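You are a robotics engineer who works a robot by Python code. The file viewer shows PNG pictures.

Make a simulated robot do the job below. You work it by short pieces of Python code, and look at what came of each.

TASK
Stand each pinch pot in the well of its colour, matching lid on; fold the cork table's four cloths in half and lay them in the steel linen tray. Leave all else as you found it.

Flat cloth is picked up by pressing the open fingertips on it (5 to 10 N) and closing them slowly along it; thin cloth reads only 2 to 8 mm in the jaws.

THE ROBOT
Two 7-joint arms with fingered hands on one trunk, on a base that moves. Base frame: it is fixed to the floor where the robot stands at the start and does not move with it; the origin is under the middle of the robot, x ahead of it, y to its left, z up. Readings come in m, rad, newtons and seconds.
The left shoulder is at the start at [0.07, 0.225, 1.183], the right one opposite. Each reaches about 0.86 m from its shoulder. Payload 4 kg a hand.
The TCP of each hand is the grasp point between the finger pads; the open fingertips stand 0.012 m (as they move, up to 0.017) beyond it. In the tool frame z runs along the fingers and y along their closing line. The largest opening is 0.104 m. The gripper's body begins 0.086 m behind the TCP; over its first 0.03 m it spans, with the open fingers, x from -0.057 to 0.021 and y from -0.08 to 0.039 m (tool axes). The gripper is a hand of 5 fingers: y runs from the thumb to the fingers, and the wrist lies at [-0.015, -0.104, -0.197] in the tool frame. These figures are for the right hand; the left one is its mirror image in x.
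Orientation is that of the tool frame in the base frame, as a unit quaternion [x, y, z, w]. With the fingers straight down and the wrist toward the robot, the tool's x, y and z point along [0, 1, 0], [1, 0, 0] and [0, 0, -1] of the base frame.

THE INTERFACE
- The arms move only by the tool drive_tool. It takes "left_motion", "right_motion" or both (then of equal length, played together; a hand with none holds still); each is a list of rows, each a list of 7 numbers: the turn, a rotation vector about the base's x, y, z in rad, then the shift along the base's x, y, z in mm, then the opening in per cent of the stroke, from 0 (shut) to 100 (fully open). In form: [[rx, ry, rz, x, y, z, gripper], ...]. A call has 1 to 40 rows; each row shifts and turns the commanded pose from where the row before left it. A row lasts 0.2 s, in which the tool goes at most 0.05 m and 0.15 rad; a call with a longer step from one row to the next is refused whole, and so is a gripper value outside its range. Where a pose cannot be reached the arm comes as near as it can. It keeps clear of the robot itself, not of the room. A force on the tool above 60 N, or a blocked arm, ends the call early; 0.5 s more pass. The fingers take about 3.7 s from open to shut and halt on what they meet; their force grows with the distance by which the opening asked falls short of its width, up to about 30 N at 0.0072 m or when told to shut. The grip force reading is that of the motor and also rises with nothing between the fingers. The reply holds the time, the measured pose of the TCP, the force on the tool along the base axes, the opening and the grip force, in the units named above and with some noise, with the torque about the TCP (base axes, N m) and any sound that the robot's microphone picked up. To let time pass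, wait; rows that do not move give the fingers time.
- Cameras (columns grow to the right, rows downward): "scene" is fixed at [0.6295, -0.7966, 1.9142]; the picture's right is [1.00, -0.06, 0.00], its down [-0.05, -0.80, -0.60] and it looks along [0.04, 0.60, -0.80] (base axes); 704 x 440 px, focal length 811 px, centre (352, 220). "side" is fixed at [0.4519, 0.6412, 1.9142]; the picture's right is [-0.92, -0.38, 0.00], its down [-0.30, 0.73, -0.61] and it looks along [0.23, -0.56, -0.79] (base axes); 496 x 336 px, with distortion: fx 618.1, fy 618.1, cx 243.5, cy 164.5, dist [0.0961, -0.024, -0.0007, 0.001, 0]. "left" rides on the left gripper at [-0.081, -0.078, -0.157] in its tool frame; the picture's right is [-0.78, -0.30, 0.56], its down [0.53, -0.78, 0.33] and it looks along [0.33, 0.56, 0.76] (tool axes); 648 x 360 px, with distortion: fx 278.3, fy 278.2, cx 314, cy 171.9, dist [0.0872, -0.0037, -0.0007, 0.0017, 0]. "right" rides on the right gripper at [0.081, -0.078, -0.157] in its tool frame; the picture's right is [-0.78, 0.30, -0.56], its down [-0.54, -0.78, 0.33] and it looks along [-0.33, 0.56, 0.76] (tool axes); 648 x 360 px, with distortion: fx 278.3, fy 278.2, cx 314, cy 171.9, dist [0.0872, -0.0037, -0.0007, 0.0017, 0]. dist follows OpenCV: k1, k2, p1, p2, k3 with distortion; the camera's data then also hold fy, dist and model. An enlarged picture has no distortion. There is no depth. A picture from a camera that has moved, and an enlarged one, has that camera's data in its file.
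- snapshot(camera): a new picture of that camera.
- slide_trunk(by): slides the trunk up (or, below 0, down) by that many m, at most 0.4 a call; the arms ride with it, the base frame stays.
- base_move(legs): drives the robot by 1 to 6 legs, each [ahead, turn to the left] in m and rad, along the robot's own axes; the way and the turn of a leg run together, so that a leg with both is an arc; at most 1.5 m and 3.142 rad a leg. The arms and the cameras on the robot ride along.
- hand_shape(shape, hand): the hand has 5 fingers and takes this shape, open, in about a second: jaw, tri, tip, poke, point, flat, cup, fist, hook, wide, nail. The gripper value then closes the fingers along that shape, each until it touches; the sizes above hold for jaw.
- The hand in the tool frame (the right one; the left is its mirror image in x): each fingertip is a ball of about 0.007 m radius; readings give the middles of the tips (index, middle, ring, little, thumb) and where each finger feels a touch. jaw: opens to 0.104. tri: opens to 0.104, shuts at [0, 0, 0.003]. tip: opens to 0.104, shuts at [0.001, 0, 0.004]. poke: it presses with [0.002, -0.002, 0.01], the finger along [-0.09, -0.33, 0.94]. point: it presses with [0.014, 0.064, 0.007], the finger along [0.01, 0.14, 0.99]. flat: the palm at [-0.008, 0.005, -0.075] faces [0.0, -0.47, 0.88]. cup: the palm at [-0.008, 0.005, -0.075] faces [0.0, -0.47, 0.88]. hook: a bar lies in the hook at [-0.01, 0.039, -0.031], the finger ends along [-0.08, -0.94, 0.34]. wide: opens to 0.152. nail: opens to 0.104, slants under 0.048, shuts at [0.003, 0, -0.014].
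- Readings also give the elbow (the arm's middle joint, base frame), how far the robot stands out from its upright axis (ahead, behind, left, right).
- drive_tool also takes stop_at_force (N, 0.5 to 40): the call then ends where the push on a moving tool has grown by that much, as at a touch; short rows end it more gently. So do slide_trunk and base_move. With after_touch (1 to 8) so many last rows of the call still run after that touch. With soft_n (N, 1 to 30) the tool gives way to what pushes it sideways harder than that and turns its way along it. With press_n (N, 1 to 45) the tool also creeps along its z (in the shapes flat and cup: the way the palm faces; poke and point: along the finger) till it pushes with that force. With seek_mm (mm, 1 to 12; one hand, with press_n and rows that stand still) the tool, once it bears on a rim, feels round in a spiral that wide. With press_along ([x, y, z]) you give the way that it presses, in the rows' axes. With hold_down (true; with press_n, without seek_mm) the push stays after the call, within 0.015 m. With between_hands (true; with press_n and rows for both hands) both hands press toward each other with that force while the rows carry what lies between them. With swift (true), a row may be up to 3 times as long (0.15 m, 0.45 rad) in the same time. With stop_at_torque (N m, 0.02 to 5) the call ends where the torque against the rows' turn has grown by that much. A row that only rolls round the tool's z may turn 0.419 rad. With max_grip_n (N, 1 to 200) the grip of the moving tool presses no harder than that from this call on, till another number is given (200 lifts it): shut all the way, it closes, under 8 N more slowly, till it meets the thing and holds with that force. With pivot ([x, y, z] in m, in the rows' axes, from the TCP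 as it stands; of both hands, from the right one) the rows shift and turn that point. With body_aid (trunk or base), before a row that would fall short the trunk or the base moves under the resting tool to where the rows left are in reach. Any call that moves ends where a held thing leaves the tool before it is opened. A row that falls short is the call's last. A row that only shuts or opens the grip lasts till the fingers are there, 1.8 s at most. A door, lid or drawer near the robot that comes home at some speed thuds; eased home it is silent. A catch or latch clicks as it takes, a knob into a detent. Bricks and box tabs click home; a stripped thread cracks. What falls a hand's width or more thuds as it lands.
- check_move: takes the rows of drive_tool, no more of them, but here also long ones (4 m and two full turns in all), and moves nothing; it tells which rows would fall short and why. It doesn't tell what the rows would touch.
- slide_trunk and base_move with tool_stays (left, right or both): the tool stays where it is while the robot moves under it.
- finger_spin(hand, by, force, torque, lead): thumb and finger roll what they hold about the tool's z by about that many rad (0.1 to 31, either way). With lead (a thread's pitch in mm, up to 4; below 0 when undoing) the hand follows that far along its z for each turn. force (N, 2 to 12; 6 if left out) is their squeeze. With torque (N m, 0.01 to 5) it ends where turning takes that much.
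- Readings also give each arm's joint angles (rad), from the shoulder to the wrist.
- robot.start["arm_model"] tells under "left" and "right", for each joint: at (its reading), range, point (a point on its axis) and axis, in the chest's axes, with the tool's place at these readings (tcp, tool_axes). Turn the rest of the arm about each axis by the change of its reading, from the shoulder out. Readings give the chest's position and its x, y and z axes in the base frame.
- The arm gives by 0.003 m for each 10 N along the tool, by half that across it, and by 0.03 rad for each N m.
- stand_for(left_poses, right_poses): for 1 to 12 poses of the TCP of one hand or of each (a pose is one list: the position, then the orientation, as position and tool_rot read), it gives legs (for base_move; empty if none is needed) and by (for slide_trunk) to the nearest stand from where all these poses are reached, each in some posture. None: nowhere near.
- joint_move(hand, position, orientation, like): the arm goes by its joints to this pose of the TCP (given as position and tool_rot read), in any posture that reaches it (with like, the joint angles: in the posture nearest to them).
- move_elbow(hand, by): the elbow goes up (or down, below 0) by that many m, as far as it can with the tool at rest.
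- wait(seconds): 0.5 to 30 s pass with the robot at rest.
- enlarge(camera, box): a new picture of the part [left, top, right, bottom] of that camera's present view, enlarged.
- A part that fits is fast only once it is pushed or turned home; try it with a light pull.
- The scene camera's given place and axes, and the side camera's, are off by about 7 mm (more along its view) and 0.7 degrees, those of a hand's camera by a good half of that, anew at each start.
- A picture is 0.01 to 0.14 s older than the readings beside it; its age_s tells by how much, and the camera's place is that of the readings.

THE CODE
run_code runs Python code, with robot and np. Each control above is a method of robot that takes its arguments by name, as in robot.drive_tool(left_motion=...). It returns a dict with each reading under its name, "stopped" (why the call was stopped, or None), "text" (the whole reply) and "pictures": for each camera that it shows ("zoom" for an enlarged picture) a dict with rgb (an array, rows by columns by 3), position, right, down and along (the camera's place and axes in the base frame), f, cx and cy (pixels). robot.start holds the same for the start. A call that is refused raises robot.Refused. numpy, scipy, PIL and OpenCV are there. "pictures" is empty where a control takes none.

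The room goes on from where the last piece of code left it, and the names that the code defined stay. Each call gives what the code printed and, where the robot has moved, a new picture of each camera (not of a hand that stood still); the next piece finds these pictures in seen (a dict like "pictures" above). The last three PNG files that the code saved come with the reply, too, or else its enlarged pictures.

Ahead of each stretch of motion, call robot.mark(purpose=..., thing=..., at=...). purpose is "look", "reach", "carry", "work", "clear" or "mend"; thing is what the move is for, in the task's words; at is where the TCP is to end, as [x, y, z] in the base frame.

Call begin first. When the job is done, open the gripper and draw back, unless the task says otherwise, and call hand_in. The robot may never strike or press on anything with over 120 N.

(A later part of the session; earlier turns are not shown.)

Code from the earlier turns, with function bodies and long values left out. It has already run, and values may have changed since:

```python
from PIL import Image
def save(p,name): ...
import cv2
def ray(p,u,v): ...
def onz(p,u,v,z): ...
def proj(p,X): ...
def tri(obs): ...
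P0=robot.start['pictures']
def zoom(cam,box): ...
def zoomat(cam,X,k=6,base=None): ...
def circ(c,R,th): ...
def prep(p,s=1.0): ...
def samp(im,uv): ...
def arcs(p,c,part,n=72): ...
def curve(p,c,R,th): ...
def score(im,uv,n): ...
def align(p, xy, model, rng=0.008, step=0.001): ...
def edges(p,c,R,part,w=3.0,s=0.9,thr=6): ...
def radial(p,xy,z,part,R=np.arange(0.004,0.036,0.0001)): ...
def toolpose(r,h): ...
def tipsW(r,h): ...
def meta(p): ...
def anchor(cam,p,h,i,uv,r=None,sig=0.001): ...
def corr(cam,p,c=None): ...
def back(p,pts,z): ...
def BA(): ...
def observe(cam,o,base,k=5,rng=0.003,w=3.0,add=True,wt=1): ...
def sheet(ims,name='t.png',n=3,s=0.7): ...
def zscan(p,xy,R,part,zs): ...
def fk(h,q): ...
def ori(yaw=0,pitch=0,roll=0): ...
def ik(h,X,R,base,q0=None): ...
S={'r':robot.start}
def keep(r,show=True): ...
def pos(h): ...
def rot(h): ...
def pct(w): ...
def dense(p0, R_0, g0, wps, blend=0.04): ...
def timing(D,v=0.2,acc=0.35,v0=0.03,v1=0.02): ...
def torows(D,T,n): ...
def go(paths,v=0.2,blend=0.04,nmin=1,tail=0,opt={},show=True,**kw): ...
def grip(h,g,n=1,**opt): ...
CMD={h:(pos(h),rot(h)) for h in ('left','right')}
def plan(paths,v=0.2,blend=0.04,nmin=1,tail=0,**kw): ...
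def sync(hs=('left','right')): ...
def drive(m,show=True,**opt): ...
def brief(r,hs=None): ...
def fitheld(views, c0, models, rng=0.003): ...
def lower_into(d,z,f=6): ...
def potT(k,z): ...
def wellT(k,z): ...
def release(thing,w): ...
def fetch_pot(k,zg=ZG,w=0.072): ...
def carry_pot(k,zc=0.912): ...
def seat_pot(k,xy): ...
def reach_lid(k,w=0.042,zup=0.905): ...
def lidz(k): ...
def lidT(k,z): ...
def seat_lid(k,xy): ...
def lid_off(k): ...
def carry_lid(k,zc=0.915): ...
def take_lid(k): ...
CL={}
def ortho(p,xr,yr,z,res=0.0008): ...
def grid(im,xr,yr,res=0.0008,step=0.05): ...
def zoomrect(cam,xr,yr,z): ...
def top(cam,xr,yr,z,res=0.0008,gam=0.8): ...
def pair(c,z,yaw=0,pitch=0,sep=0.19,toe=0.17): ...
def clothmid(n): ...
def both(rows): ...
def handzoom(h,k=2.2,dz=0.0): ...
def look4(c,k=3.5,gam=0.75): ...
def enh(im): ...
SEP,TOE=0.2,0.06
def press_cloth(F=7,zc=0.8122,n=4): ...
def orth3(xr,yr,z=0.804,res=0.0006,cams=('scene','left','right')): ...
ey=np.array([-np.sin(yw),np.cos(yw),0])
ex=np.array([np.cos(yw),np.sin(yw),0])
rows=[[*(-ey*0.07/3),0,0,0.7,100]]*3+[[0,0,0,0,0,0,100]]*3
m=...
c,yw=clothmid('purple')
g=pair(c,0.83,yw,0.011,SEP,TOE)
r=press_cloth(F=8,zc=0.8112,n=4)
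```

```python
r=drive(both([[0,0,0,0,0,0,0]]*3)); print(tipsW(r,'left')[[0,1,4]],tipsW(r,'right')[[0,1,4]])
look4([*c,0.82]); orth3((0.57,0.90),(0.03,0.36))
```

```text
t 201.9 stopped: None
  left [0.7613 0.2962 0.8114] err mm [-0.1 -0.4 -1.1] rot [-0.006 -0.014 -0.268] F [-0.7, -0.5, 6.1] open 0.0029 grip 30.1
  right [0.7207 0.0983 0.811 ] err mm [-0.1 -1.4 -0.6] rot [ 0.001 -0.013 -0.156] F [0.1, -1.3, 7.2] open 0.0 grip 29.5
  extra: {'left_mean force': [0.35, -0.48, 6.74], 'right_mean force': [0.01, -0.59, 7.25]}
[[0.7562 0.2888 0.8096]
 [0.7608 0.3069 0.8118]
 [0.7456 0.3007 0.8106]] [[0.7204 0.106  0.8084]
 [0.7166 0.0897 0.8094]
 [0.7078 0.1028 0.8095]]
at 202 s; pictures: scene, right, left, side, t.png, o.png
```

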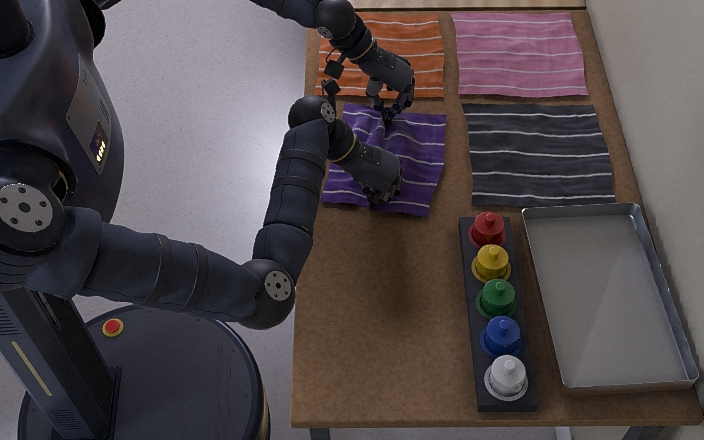

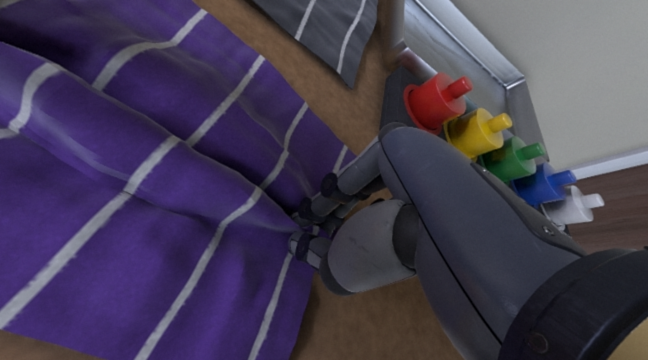

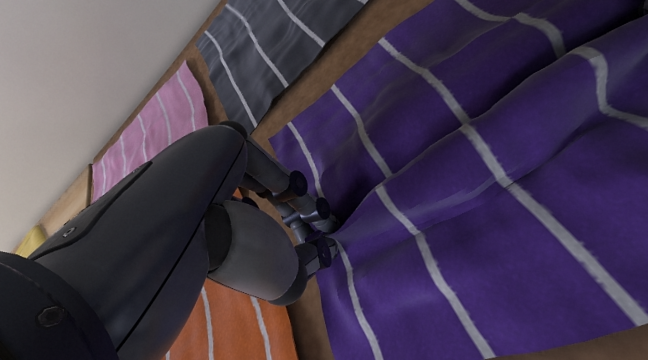

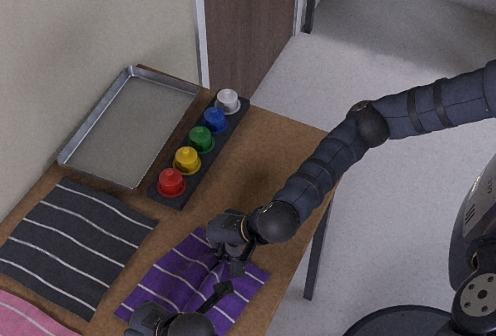

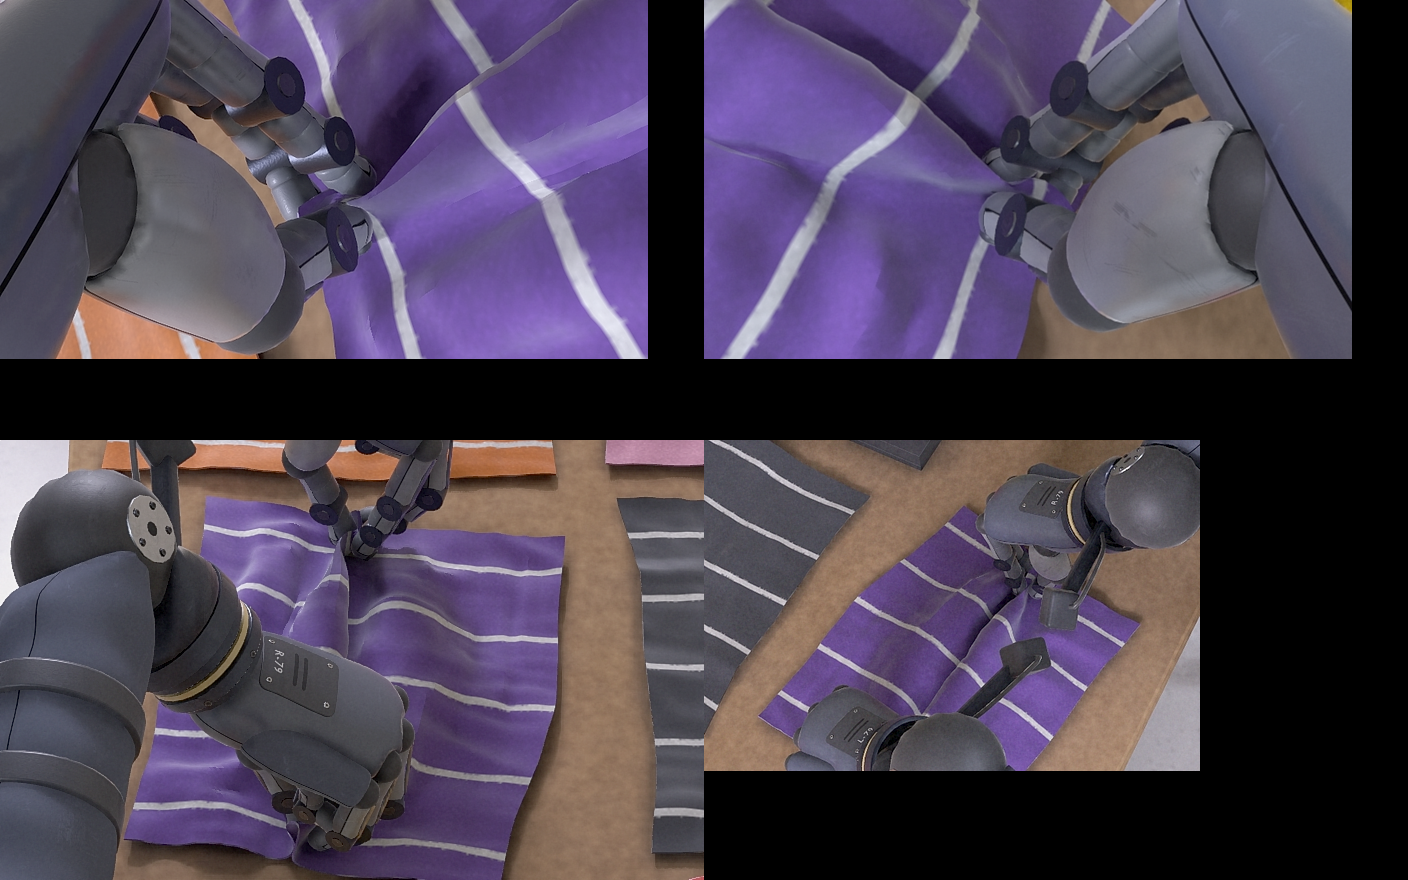

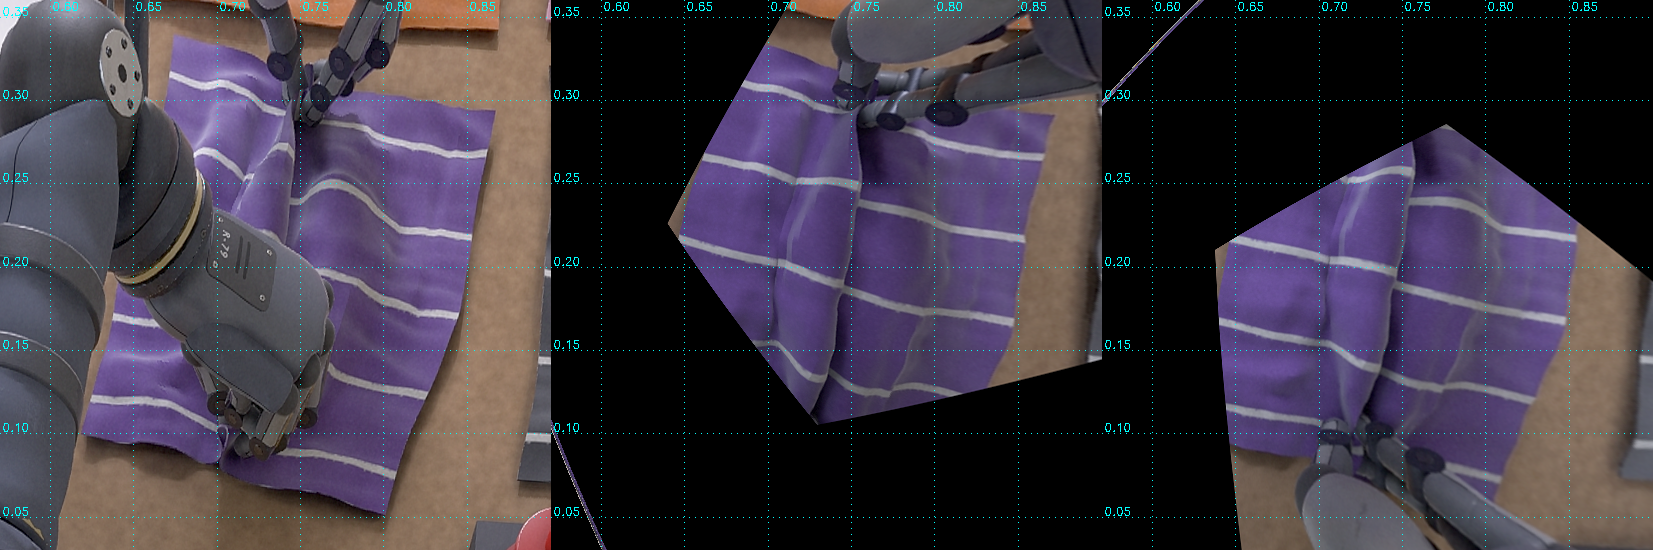

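```python
def pairpath(poses,sep=0.2,toe=0.06,g=None):
    out={'left':[],'right':[]}
    for q in poses:
        P=pair(q[:2],q[2],q[3],q[4],sep,toe)
        for h in out: out[h].append((P[h][0],P[h][1],g))
    return out
sync()
cc=(pos('left')+pos('right'))/2
m=plan(pairpath([(cc[0],cc[1],0.90,yw,0.02),(cc[0]+0.01,cc[1]-0.01,0.96,yw*0.8,0.1),(0.83,0.13,1.02,0,0.3)]),v=0.10,blend=0.04,acc=0.15)
print(len(m['left_motion']),robot.check_move(**m)['text'][:200])
robot.mark(purpose='work',thing='purple cloth',at=[0.83,0.03,1.02])
r=drive(m); print(r['left_elbow'],r['right_elbow'],r['left_joint angles'],r['right_joint angles'])
look4([0.83,0.13,0.96],k=2.6)
```

```text
17 every row is in reach
left fingertips at the last pose, as now bent (base frame): [[0.828, 0.223, 1.014], [0.827, 0.24, 1.017], [0.808, 0.256, 1.077], [0.806, 0.268, 1.083], [0.815, 0.231, 1.011]]
rig
t 205.9 stopped: None
  left [0.8308 0.2313 1.0167] err mm [ 0.8  1.3 -3.3] rot [ 0.017 -0.292 -0.064] F [-1.5, 0.4, -0.8] open 0.0 grip 30.3
  right [0.8304 0.031  1.0171] err mm [ 0.4  1.  -2.9] rot [-0.014 -0.295  0.065] F [0.0, -0.6, 1.3] open 0.0 grip 30.1
[0.472, 0.462, 1.069] [0.584, -0.274, 1.089] [0.997, 0.843, -0.841, 1.902, 0.621, -1.269, 0.77] [1.257, 0.206, -1.206, 1.639, 0.38, -1.531, 1.129]
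at 206 s; pictures: scene, right, left, side, t.png
```

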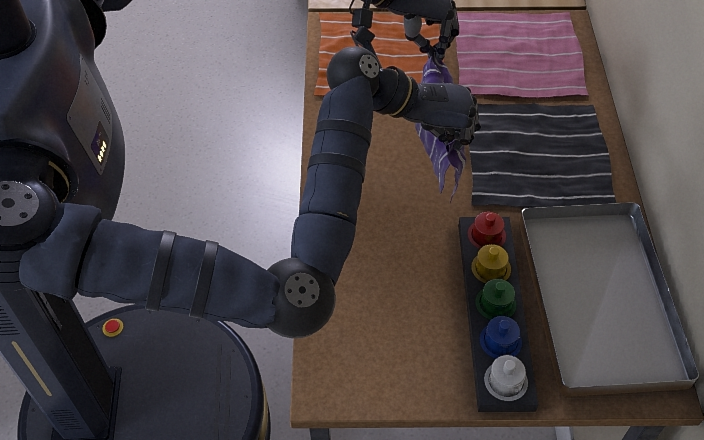

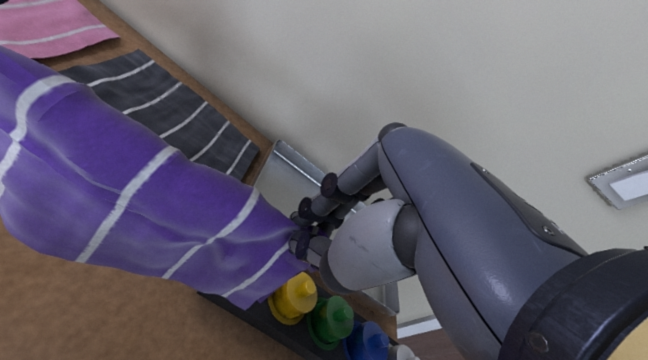

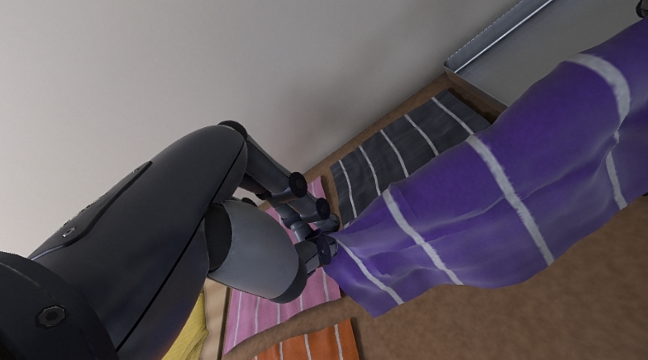

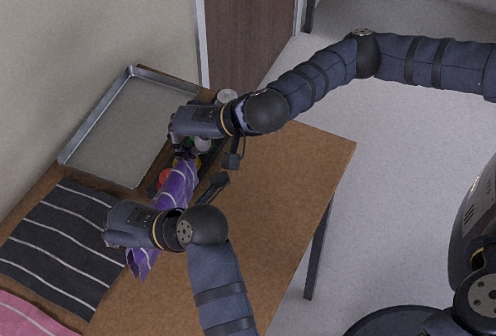

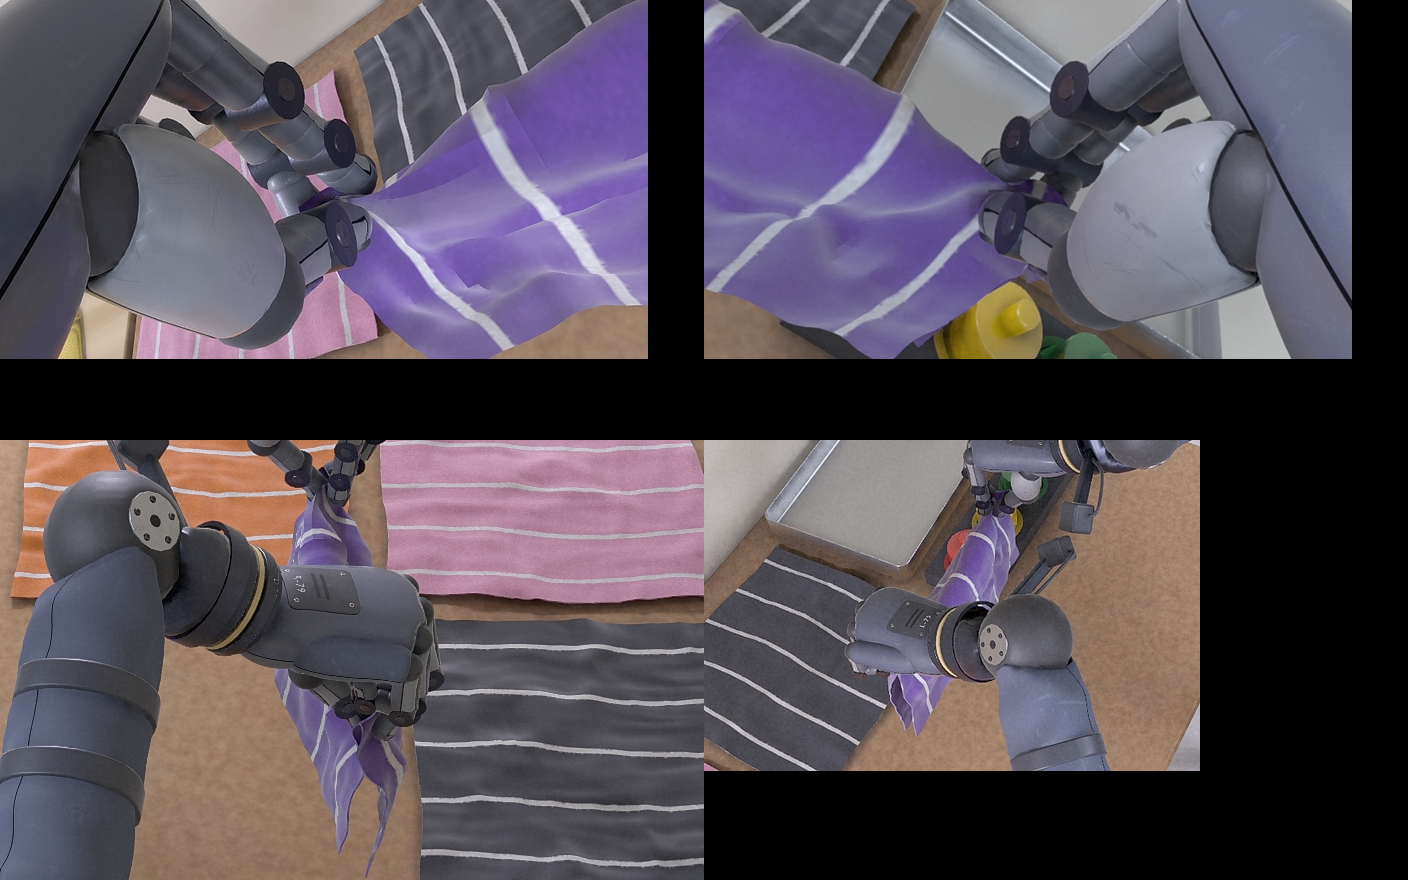

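```python
Ha=corr('scene',zoom('scene',[380,110,540,210])); Hb=corr('side',zoom('side',[85,140,265,290]))
Hl=corr('left',zoom('left',[230,0,648,360])); Hr=corr('right',zoom('right',[0,0,400,360]))
def gam(i,g=0.7): return (255*(np.asarray(i)/255.)**g).astype(np.uint8)
sheet([gam(p['rgb']) for p in (Ha,Hb,Hl,Hr)],n=2,s=1)
```

```text
at 207 s; pictures: t.png
```

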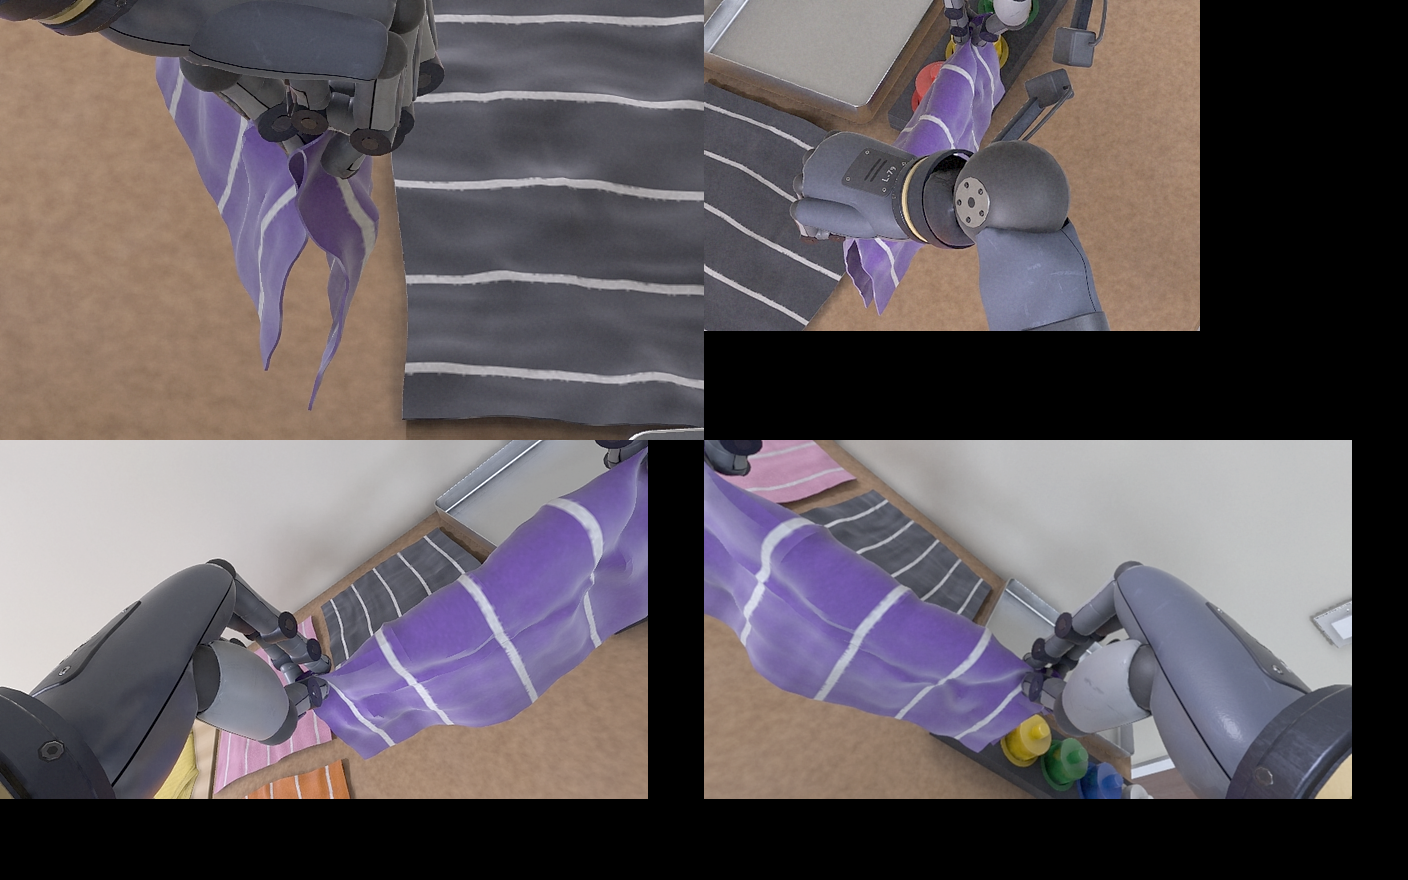

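```python
print(tri([(Ha,266,369),(Hr,275,313)]),tri([(Ha,310,408),(Hr,296,299)]),tri([(Hb,175,315),(Hl,367,319)]))
for z in (0.90,0.91,0.92): print(z,onz(Hb,162,306,z),onz(Ha,310,408,z))
def onwall(p,u,v,x0=1.18):
    o,d=ray(p,u,v); n=np.array([1,-0.065,0]); return o+d*(x0-o@n)/(d@n)
pr=corr('right',seen['right']); print('switch',onwall(pr,586,178),onwall(pr,612,210),onwall(pr,647,155))
p0=corr('right',P0['right']); print('skirting/door foot',onz(p0,283,188,0),onz(p0,256,165,0))
for base in [(0.37,0,0,1.183),(0.36,0,0,1.183),(0.38,0,0,1.183)]:
    print(base)
    for q in [(1.125,-0.129,1.0,0,0.3),(1.125,-0.129,0.91,0,0.3),(1.02,-0.129,0.82,0,0.35),(1.015,0.185,0.812,-0.08,0.01)]:
        P=pair(q[:2],q[2],q[3],q[4],0.2,0.06)
        for h in P:
            qq,e,el,wr=ik(h,*P[h],base,S['r'][h+'_joint angles']); print(' ',q,h,qq.round(2),round(e,4),el.round(2))
```

```text
(array([0.8092, 0.0122, 0.9142]), [0.0005, 0.0005]) (array([ 0.8258, -0.0037,  0.9123]), [0.0026, 0.0026]) (array([0.8062, 0.2561, 0.9173]), [0.0002, 0.0002])
0.9 [0.8263 0.2463 0.9   ] [0.8257 0.0046 0.9   ]
0.91 [0.8226 0.2502 0.91  ] [ 0.8237 -0.0033  0.91  ]
0.92 [0.8189 0.2541 0.92  ] [ 0.8217 -0.0111  0.92  ]
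switch [ 1.1546 -0.3907  1.1507] [ 1.149  -0.4771  1.1464] [ 1.1545 -0.393   1.2198]
skirting/door foot [ 1.1332 -0.6417  0.    ] [ 1.1627 -0.4672  0.    ]
(0.37, 0, 0, 1.183)
  (1.125, -0.129, 1.0, 0, 0.3) left [ 1.3   0.03 -1.13  1.02  0.39 -1.15  0.9 ] 0.0 [0.76 0.22 1.1 ]
  (1.125, -0.129, 1.0, 0, 0.3) right [ 1.07  0.52 -0.75  1.33  0.56 -1.09  0.47] 0.0 [ 0.7  -0.38  1.06]
  (1.125, -0.129, 0.91, 0, 0.3) left [ 1.2   0.02 -1.24  0.94  0.31 -0.99  1.01] 0.0 [0.75 0.21 1.07]
  (1.125, -0.129, 0.91, 0, 0.3) right [ 1.09  0.6  -1.1   1.26  0.58 -0.82  0.7 ] 0.0 [ 0.69 -0.4   1.06]
  (1.02, -0.129, 0.82, 0, 0.35) left [ 0.85  0.15 -1.2   1.37 -0.08 -1.14  1.19] 0.0 [0.69 0.26 0.97]
  (1.02, -0.129, 0.82, 0, 0.35) right [ 0.84  0.81 -1.2   1.63  0.17 -0.79  1.15] 0.0 [ 0.62 -0.45  1.03]
  (1.015, 0.185, 0.812, -0.08, 0.01) left [ 0.84  0.75 -0.93  1.38  0.81 -0.94  0.41] 0.0 [0.64 0.44 1.02]
  (1.015, 0.185, 0.812, -0.08, 0.01) right [ 1.05 -0.06 -1.29  1.04  0.38 -1.25  1.16] 0.0 [ 0.73 -0.18  1.02]
(0.36, 0, 0, 1.183)
  (1.125, -0.129, 1.0, 0, 0.3) left [ 1.34  0.02 -1.18  0.95  0.43 -1.1   0.91] 0.0 [0.75 0.21 1.11]
  (1.125, -0.129, 1.0, 0, 0.3) right [ 1.11  0.51 -0.79  1.27  0.58 -1.06  0.46] 0.0 [ 0.7  -0.37  1.06]
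  (1.125, -0.129, 0.91, 0, 0.3) left [ 1.2  -0.01 -1.2   0.87  0.3  -0.96  0.97] 0.0 [0.74 0.2  1.07]
  (1.125, -0.129, 0.91, 0, 0.3) right [ 1.14  0.59 -1.16  1.2   0.61 -0.79  0.71] 0.0 [ 0.69 -0.39  1.07]
  (1.02, -0.129, 0.82, 0, 0.35) left [ 0.85  0.13 -1.18  1.32 -0.08 -1.11  1.17] 0.0 [0.68 0.25 0.97]
  (1.02, -0.129, 0.82, 0, 0.35) right [ 0.86  0.79 -1.22  1.59  0.19 -0.78  1.14] 0.0 [ 0.62 -0.45  1.03]
  (1.015, 0.185, 0.812, -0.08, 0.01) left [ 0.85  0.72 -0.93  1.33  0.81 -0.94  0.38] 0.0 [0.63 0.43 1.02]
  (1.015, 0.185, 0.812, -0.08, 0.01) right [ 1.06 -0.08 -1.28  0.98  0.38 -1.22  1.13] 0.0 [ 0.72 -0.18  1.03]
(0.38, 0, 0, 1.183)
  (1.125, -0.129, 1.0, 0, 0.3) left [ 1.3   0.06 -1.15  1.09  0.39 -1.18  0.93] 0.0 [0.77 0.23 1.1 ]
  (1.125, -0.129, 1.0, 0, 0.3) right [ 1.04  0.54 -0.73  1.38  0.55 -1.12  0.48] 0.0 [ 0.71 -0.38  1.05]
  (1.125, -0.129, 0.91, 0, 0.3) left [ 1.14  0.03 -1.14  1.01  0.23 -1.04  0.97] 0.0 [0.75 0.22 1.05]
  (1.125, -0.129, 0.91, 0, 0.3) right [ 1.09  0.63 -1.12  1.31  0.57 -0.84  0.74] 0.0 [ 0.7  -0.41  1.06]
  (1.02, -0.129, 0.82, 0, 0.35) left [ 0.82  0.16 -1.19  1.41 -0.1  -1.17  1.18] 0.0 [0.7  0.26 0.96]
  (1.02, -0.129, 0.82, 0, 0.35) right [ 0.8   0.82 -1.16  1.67  0.16 -0.81  1.14] 0.0 [ 0.63 -0.45  1.02]
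  (1.015, 0.185, 0.812, -0.08, 0.01) left [ 0.82  0.78 -0.93  1.43  0.8  -0.94  0.44] 0.0 [0.64 0.44 1.02]
  (1.015, 0.185, 0.812, -0.08, 0.01) right [ 1.04 -0.05 -1.3   1.09  0.37 -1.28  1.18] 0.0 [ 0.74 -0.19  1.02]
at 207 s; pictures: none, as the robot has not moved
```

```python
TY=-0.129
robot.mark(purpose='carry',thing='purple cloth',at=[1.024,TY-0.1,0.825])
r=keep(robot.base_move(legs=[[0.165,0]]),False); sync(); brief(r); print(r['robot x, y, heading'],r['chest position'])
m=plan(pairpath([(1.085,-0.06,1.0,0,0.42),(1.122,TY,0.975,0,0.5),(1.122,TY,0.94,0,0.5)]),v=0.12,blend=0.04,acc=0.15)
ck=robot.check_move(**m)['text']; print(len(m['left_motion']),ck[:300]); assert 'every row is in reach' in ck
r=drive(m); print(r['left_elbow'],r['right_elbow'])
look4([1.08,TY,0.88],k=2.8)
```

```text
t 208.5 stopped: None
  left [0.9966 0.2315 1.0153] err mm [0. 0. 0.] rot [ 0.016 -0.291 -0.064] F [-0.4, -0.5, 0.4] open 0.0 grip 29.7
  right [0.9958 0.031  1.0159] err mm [0. 0. 0.] rot [-0.014 -0.293  0.062] F [1.1, -1.3, 1.0] open 0.0 grip 29.8
[0.367, -0.0022, -0.004] [0.3675, 0.0003, 1.1832]
17 every row is in reach
left fingertips at the last pose, as now bent (base frame): [[1.118, -0.037, 0.938], [1.116, -0.019, 0.939], [1.086, -0.004, 0.998], [1.084, 0.008, 1.001], [1.108, -0.03, 0.934]]
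right fingertips at the last pose, as now bent (base frame): [[1.12, -0.221, 0.938], [1.118, -0.238
t 212.5 stopped: None
  left [ 1.1208 -0.0298  0.9413] err mm [-1.2 -0.8  1.3] rot [ 0.014 -0.503 -0.059] F [-0.1, -0.4, 0.6] open 0.0 grip 30.4
  right [ 1.1207 -0.2284  0.9408] err mm [-1.3  0.6  0.8] rot [-0.019 -0.499  0.059] F [0.5, -1.4, 3.6] open 0.0 grip 30.0
[0.731, 0.224, 1.036] [0.674, -0.417, 1.058]
at 213 s; pictures: scene, right, left, side, t.png
```

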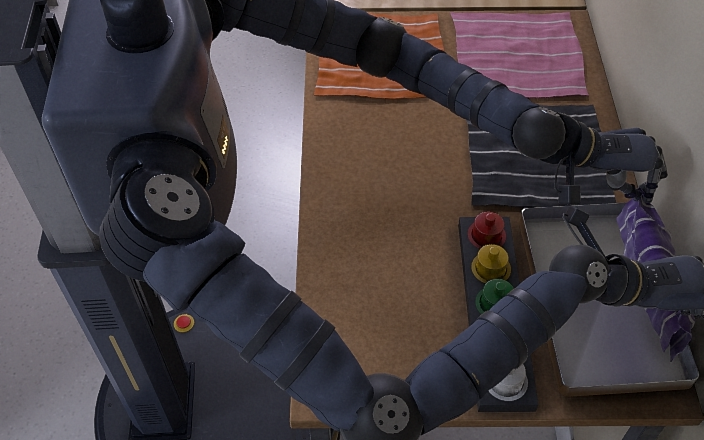

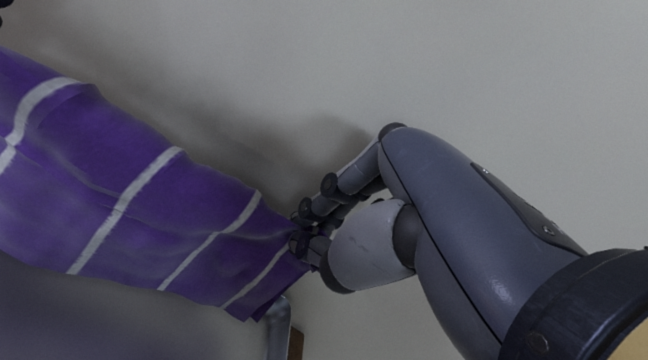

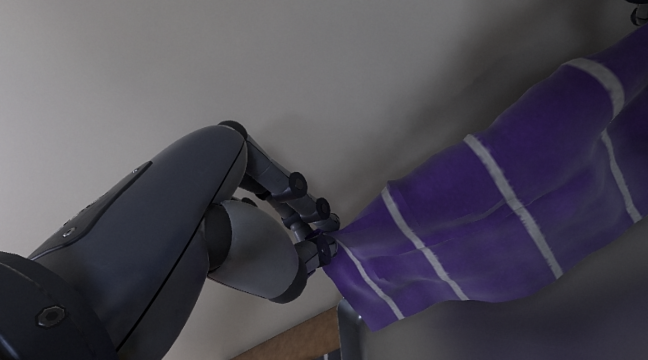

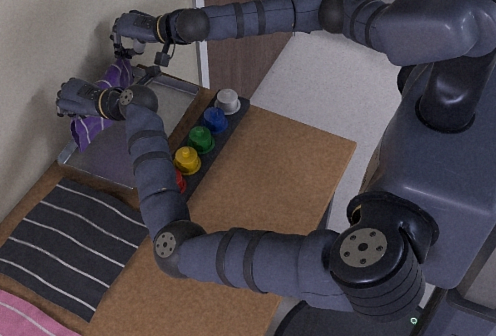

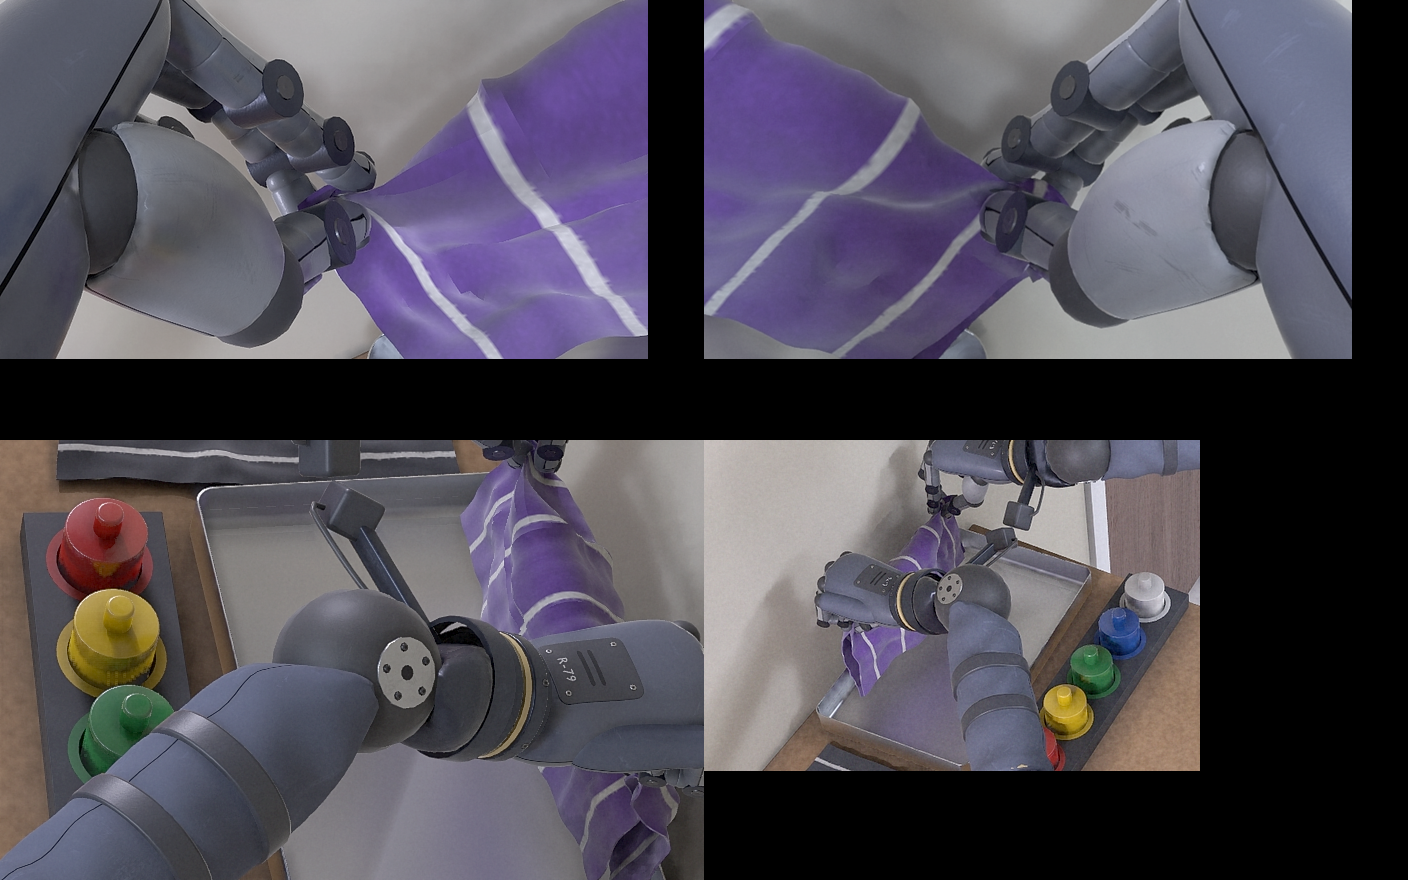

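```python
m=plan(pairpath([(1.122,TY,0.922,0,0.5),(1.112,TY,0.902,0,0.49),(1.092,TY,0.886,0,0.46),(1.067,TY,0.866,0,0.42)]),v=0.05,blend=0.01,acc=0.15)
r=drive(m)
def looktray():
    ims=[corr('left',zoom('left',[200,60,648,360]))['rgb'],corr('right',zoom('right',[0,60,448,360]))['rgb'],zoom('scene',[480,190,704,400])['rgb'],zoom('side',[40,50,240,200])['rgb']]
    sheet([gam(i) for i in ims],n=2,s=1)
looktray()
```

```text
t 215.5 stopped: None
  left [ 1.0652 -0.0294  0.8668] err mm [-1.8 -0.4  0.8] rot [ 0.013 -0.42  -0.061] F [2.0, -0.8, 1.2] open 0.0 grip 30.2
  right [ 1.0653 -0.2288  0.8665] err mm [-1.7  0.2  0.5] rot [-0.009 -0.422  0.057] F [0.4, -1.1, 2.7] open 0.0 grip 30.0
at 216 s; pictures: scene, right, left, side, t.png
```

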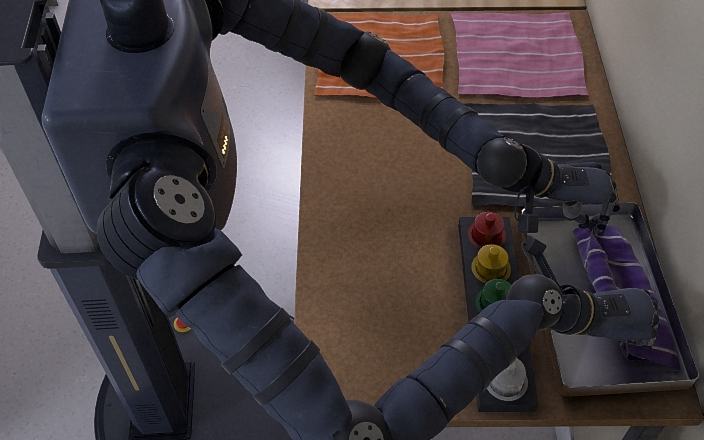

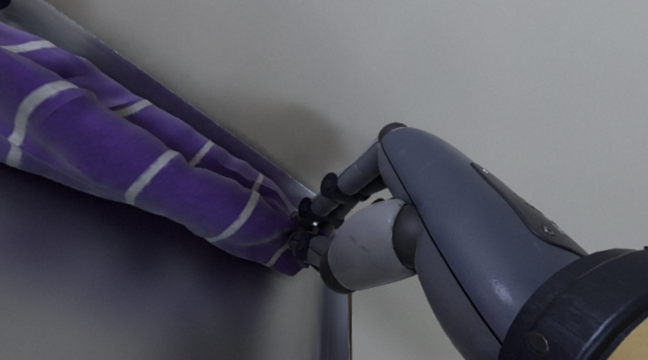

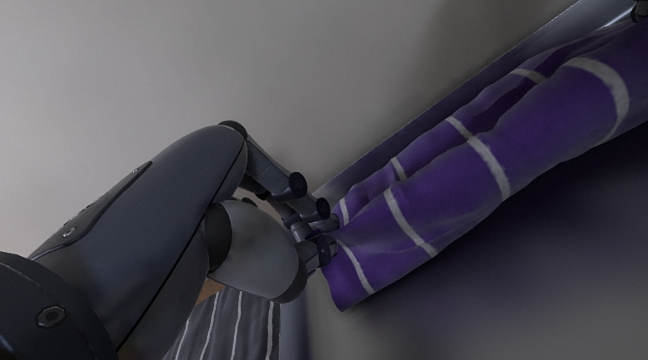

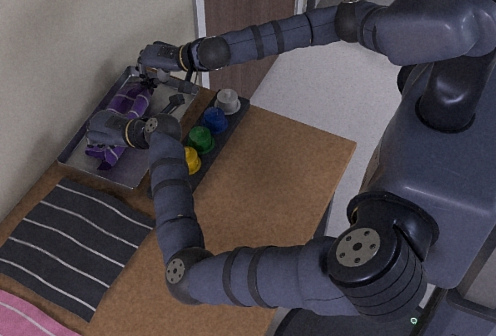

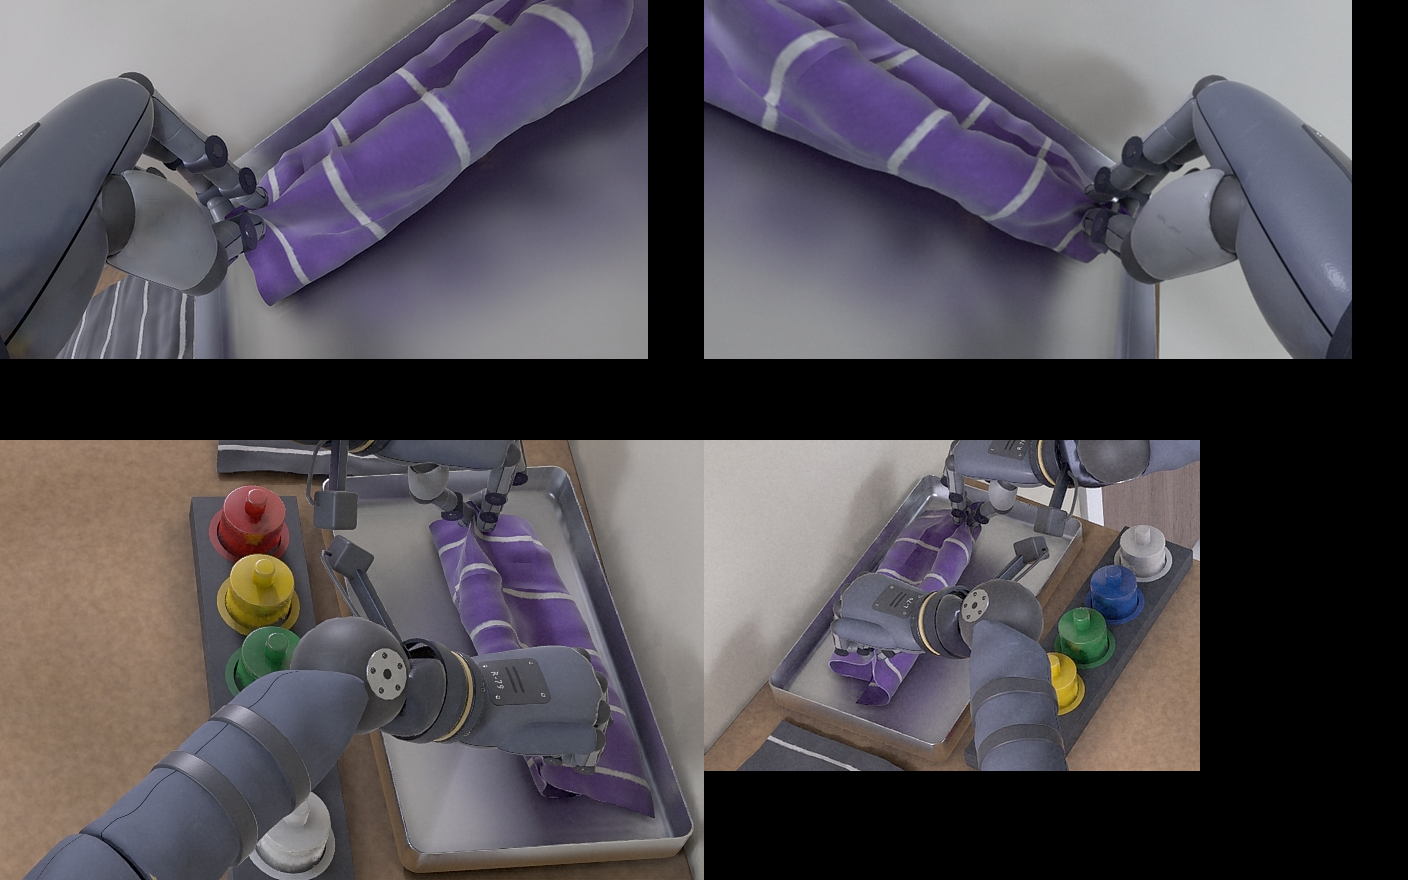

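```python
E1=corr('side',zoom('side',[68,125,151,181])); E2=corr('scene',zoom('scene',[587,310,704,383])); E3=corr('scene',zoom('scene',[560,205,677,278]))
sheet([cv2.resize(gam(E1['rgb'],0.6),(660,440)),gam(E2['rgb'],0.6),gam(E3['rgb'],0.6)],n=2,s=1)
print(onz(E2,545,345,0.805))
```

```text
[ 1.1396 -0.2585  0.805 ]
at 216 s; pictures: t.png
```

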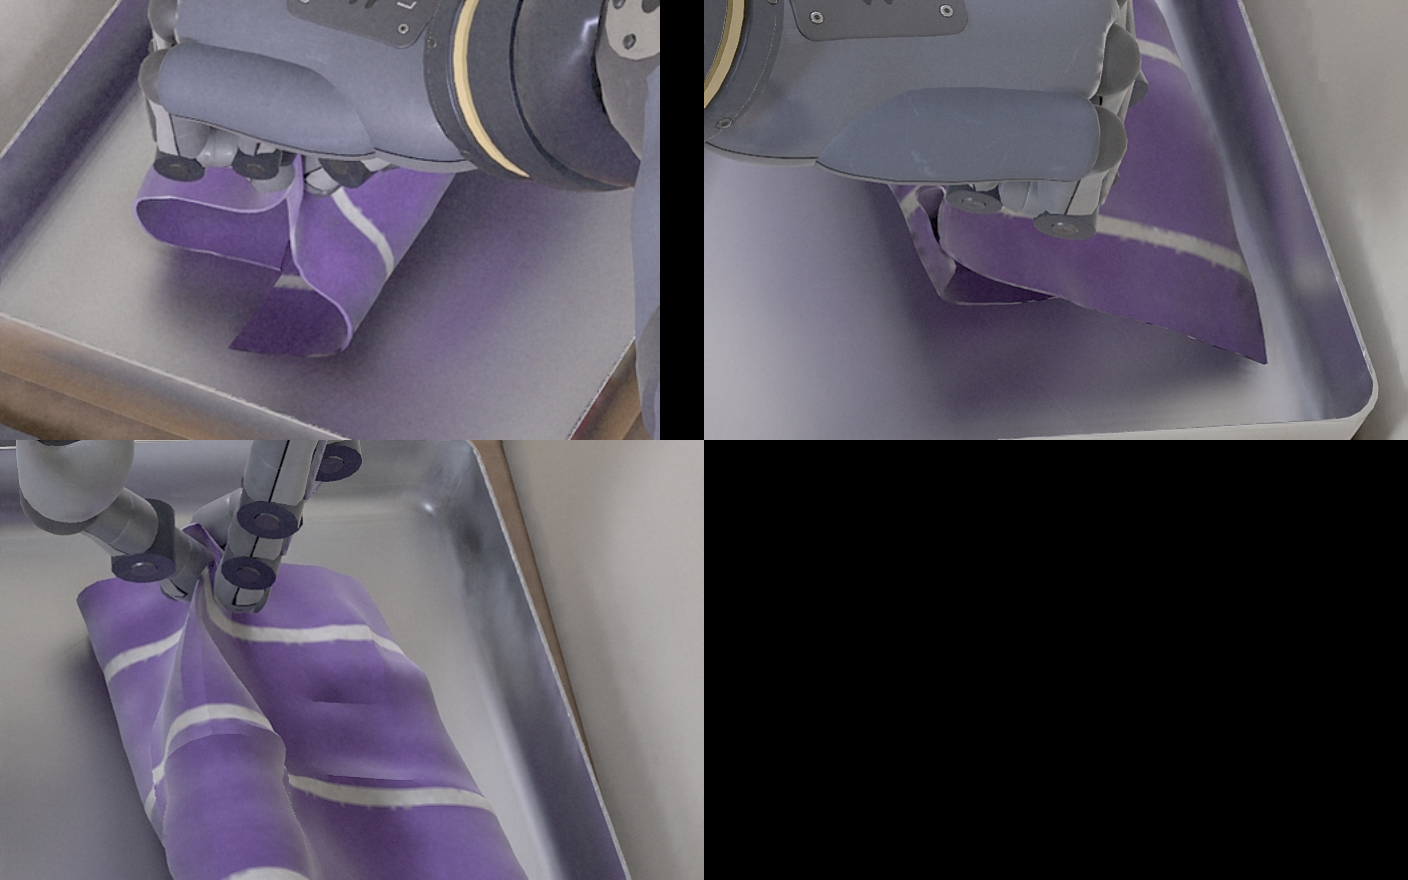

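```python
k=496/660
print('near hem L',onz(E1,230*k,348*k,0.805),'far hem L',onz(E1,281*k,270*k,0.805),'far bulge L',onz(E1,136*k,210*k,0.83))
print('far hem R',onz(E2,562,362,0.805),'near bulge R',onz(E2,245,300,0.812))
for z in (0.89,0.91,0.93,0.95): print(z,onz(E2,443,90,z),onz(E2,426,140,z),onz(E3,362,20,z),onz(E3,299,80,z))
print(pos('left'),pos('right'))
Image.fromarray(cv2.resize(gam(P0['right']['rgb'][100:260,200:400],0.8),None,fx=5,fy=5,interpolation=cv2.INTER_CUBIC)).save('t.png')
```

```text
near hem L [1.0734 0.004  0.805 ] far hem L [ 1.0744 -0.0262  0.805 ] far bulge L [ 1.1097 -0.014   0.83  ]
far hem R [ 1.1424 -0.2633  0.805 ] near bulge R [ 1.0659 -0.2444  0.812 ]
0.89 [ 1.0965 -0.2317  0.89  ] [ 1.0885 -0.2448  0.89  ] [ 1.0954 -0.0183  0.89  ] [ 1.0737 -0.0368  0.89  ]
0.91 [ 1.0872 -0.2427  0.91  ] [ 1.0794 -0.2554  0.91  ] [ 1.0862 -0.0334  0.91  ] [ 1.0649 -0.0516  0.91  ]
0.93 [ 1.078  -0.2536  0.93  ] [ 1.0703 -0.2661  0.93  ] [ 1.0769 -0.0485  0.93  ] [ 1.056  -0.0663  0.93  ]
0.95 [ 1.0687 -0.2645  0.95  ] [ 1.0612 -0.2768  0.95  ] [ 1.0677 -0.0637  0.95  ] [ 1.0472 -0.0811  0.95  ]
[ 1.0652 -0.0294  0.8668] [ 1.0653 -0.2288  0.8665]
at 216 s; pictures: t.png
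```

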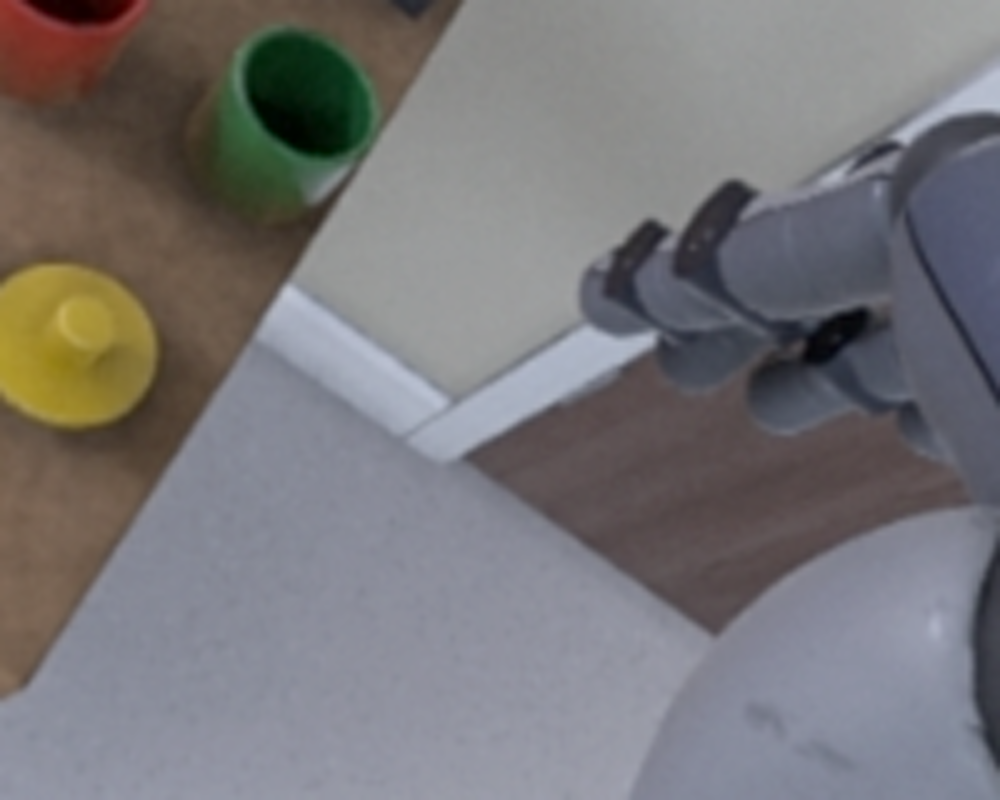

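```python
robot.mark(purpose='mend',thing='purple cloth',at=[0.954,TY-0.1,0.925])
m=plan(pairpath([(1.065,TY,0.965,0,0.38),(0.954,TY,0.975,0,0.25),(0.954,TY,0.925,0,0.25)]),v=0.09,blend=0.03,acc=0.15)
ck=robot.check_move(**m)['text']; print(len(m['left_motion']),ck[:100]); assert 'every row is in reach' in ck
r=drive(m)
def looktray(sb=[440,180,704,410],db=[40,50,260,220]):
    ims=[corr('left',zoom('left',[200,60,648,360]))['rgb'],corr('right',zoom('right',[0,60,448,360]))['rgb'],zoom('scene',sb)['rgb'],zoom('side',db)['rgb']]
    sheet([gam(i) for i in ims],n=2,s=1)
looktray()
```

```text
16 every row is in reach
left fingertips at the last pose, as now bent (base frame): [[0.949, -0.037, 0
t 219.4 stopped: None
  left [ 0.9518 -0.0296  0.9256] err mm [-2.2 -0.6  0.6] rot [ 0.006 -0.25  -0.06 ] F [0.7, -0.7, 0.3] open 0.0 grip 30.1
  right [ 0.9523 -0.229   0.9253] err mm [-1.7  0.   0.3] rot [-0.004 -0.251  0.055] F [-0.2, -0.6, 2.7] open 0.0 grip 29.6
at 219 s; pictures: scene, right, left, side, t.png
```

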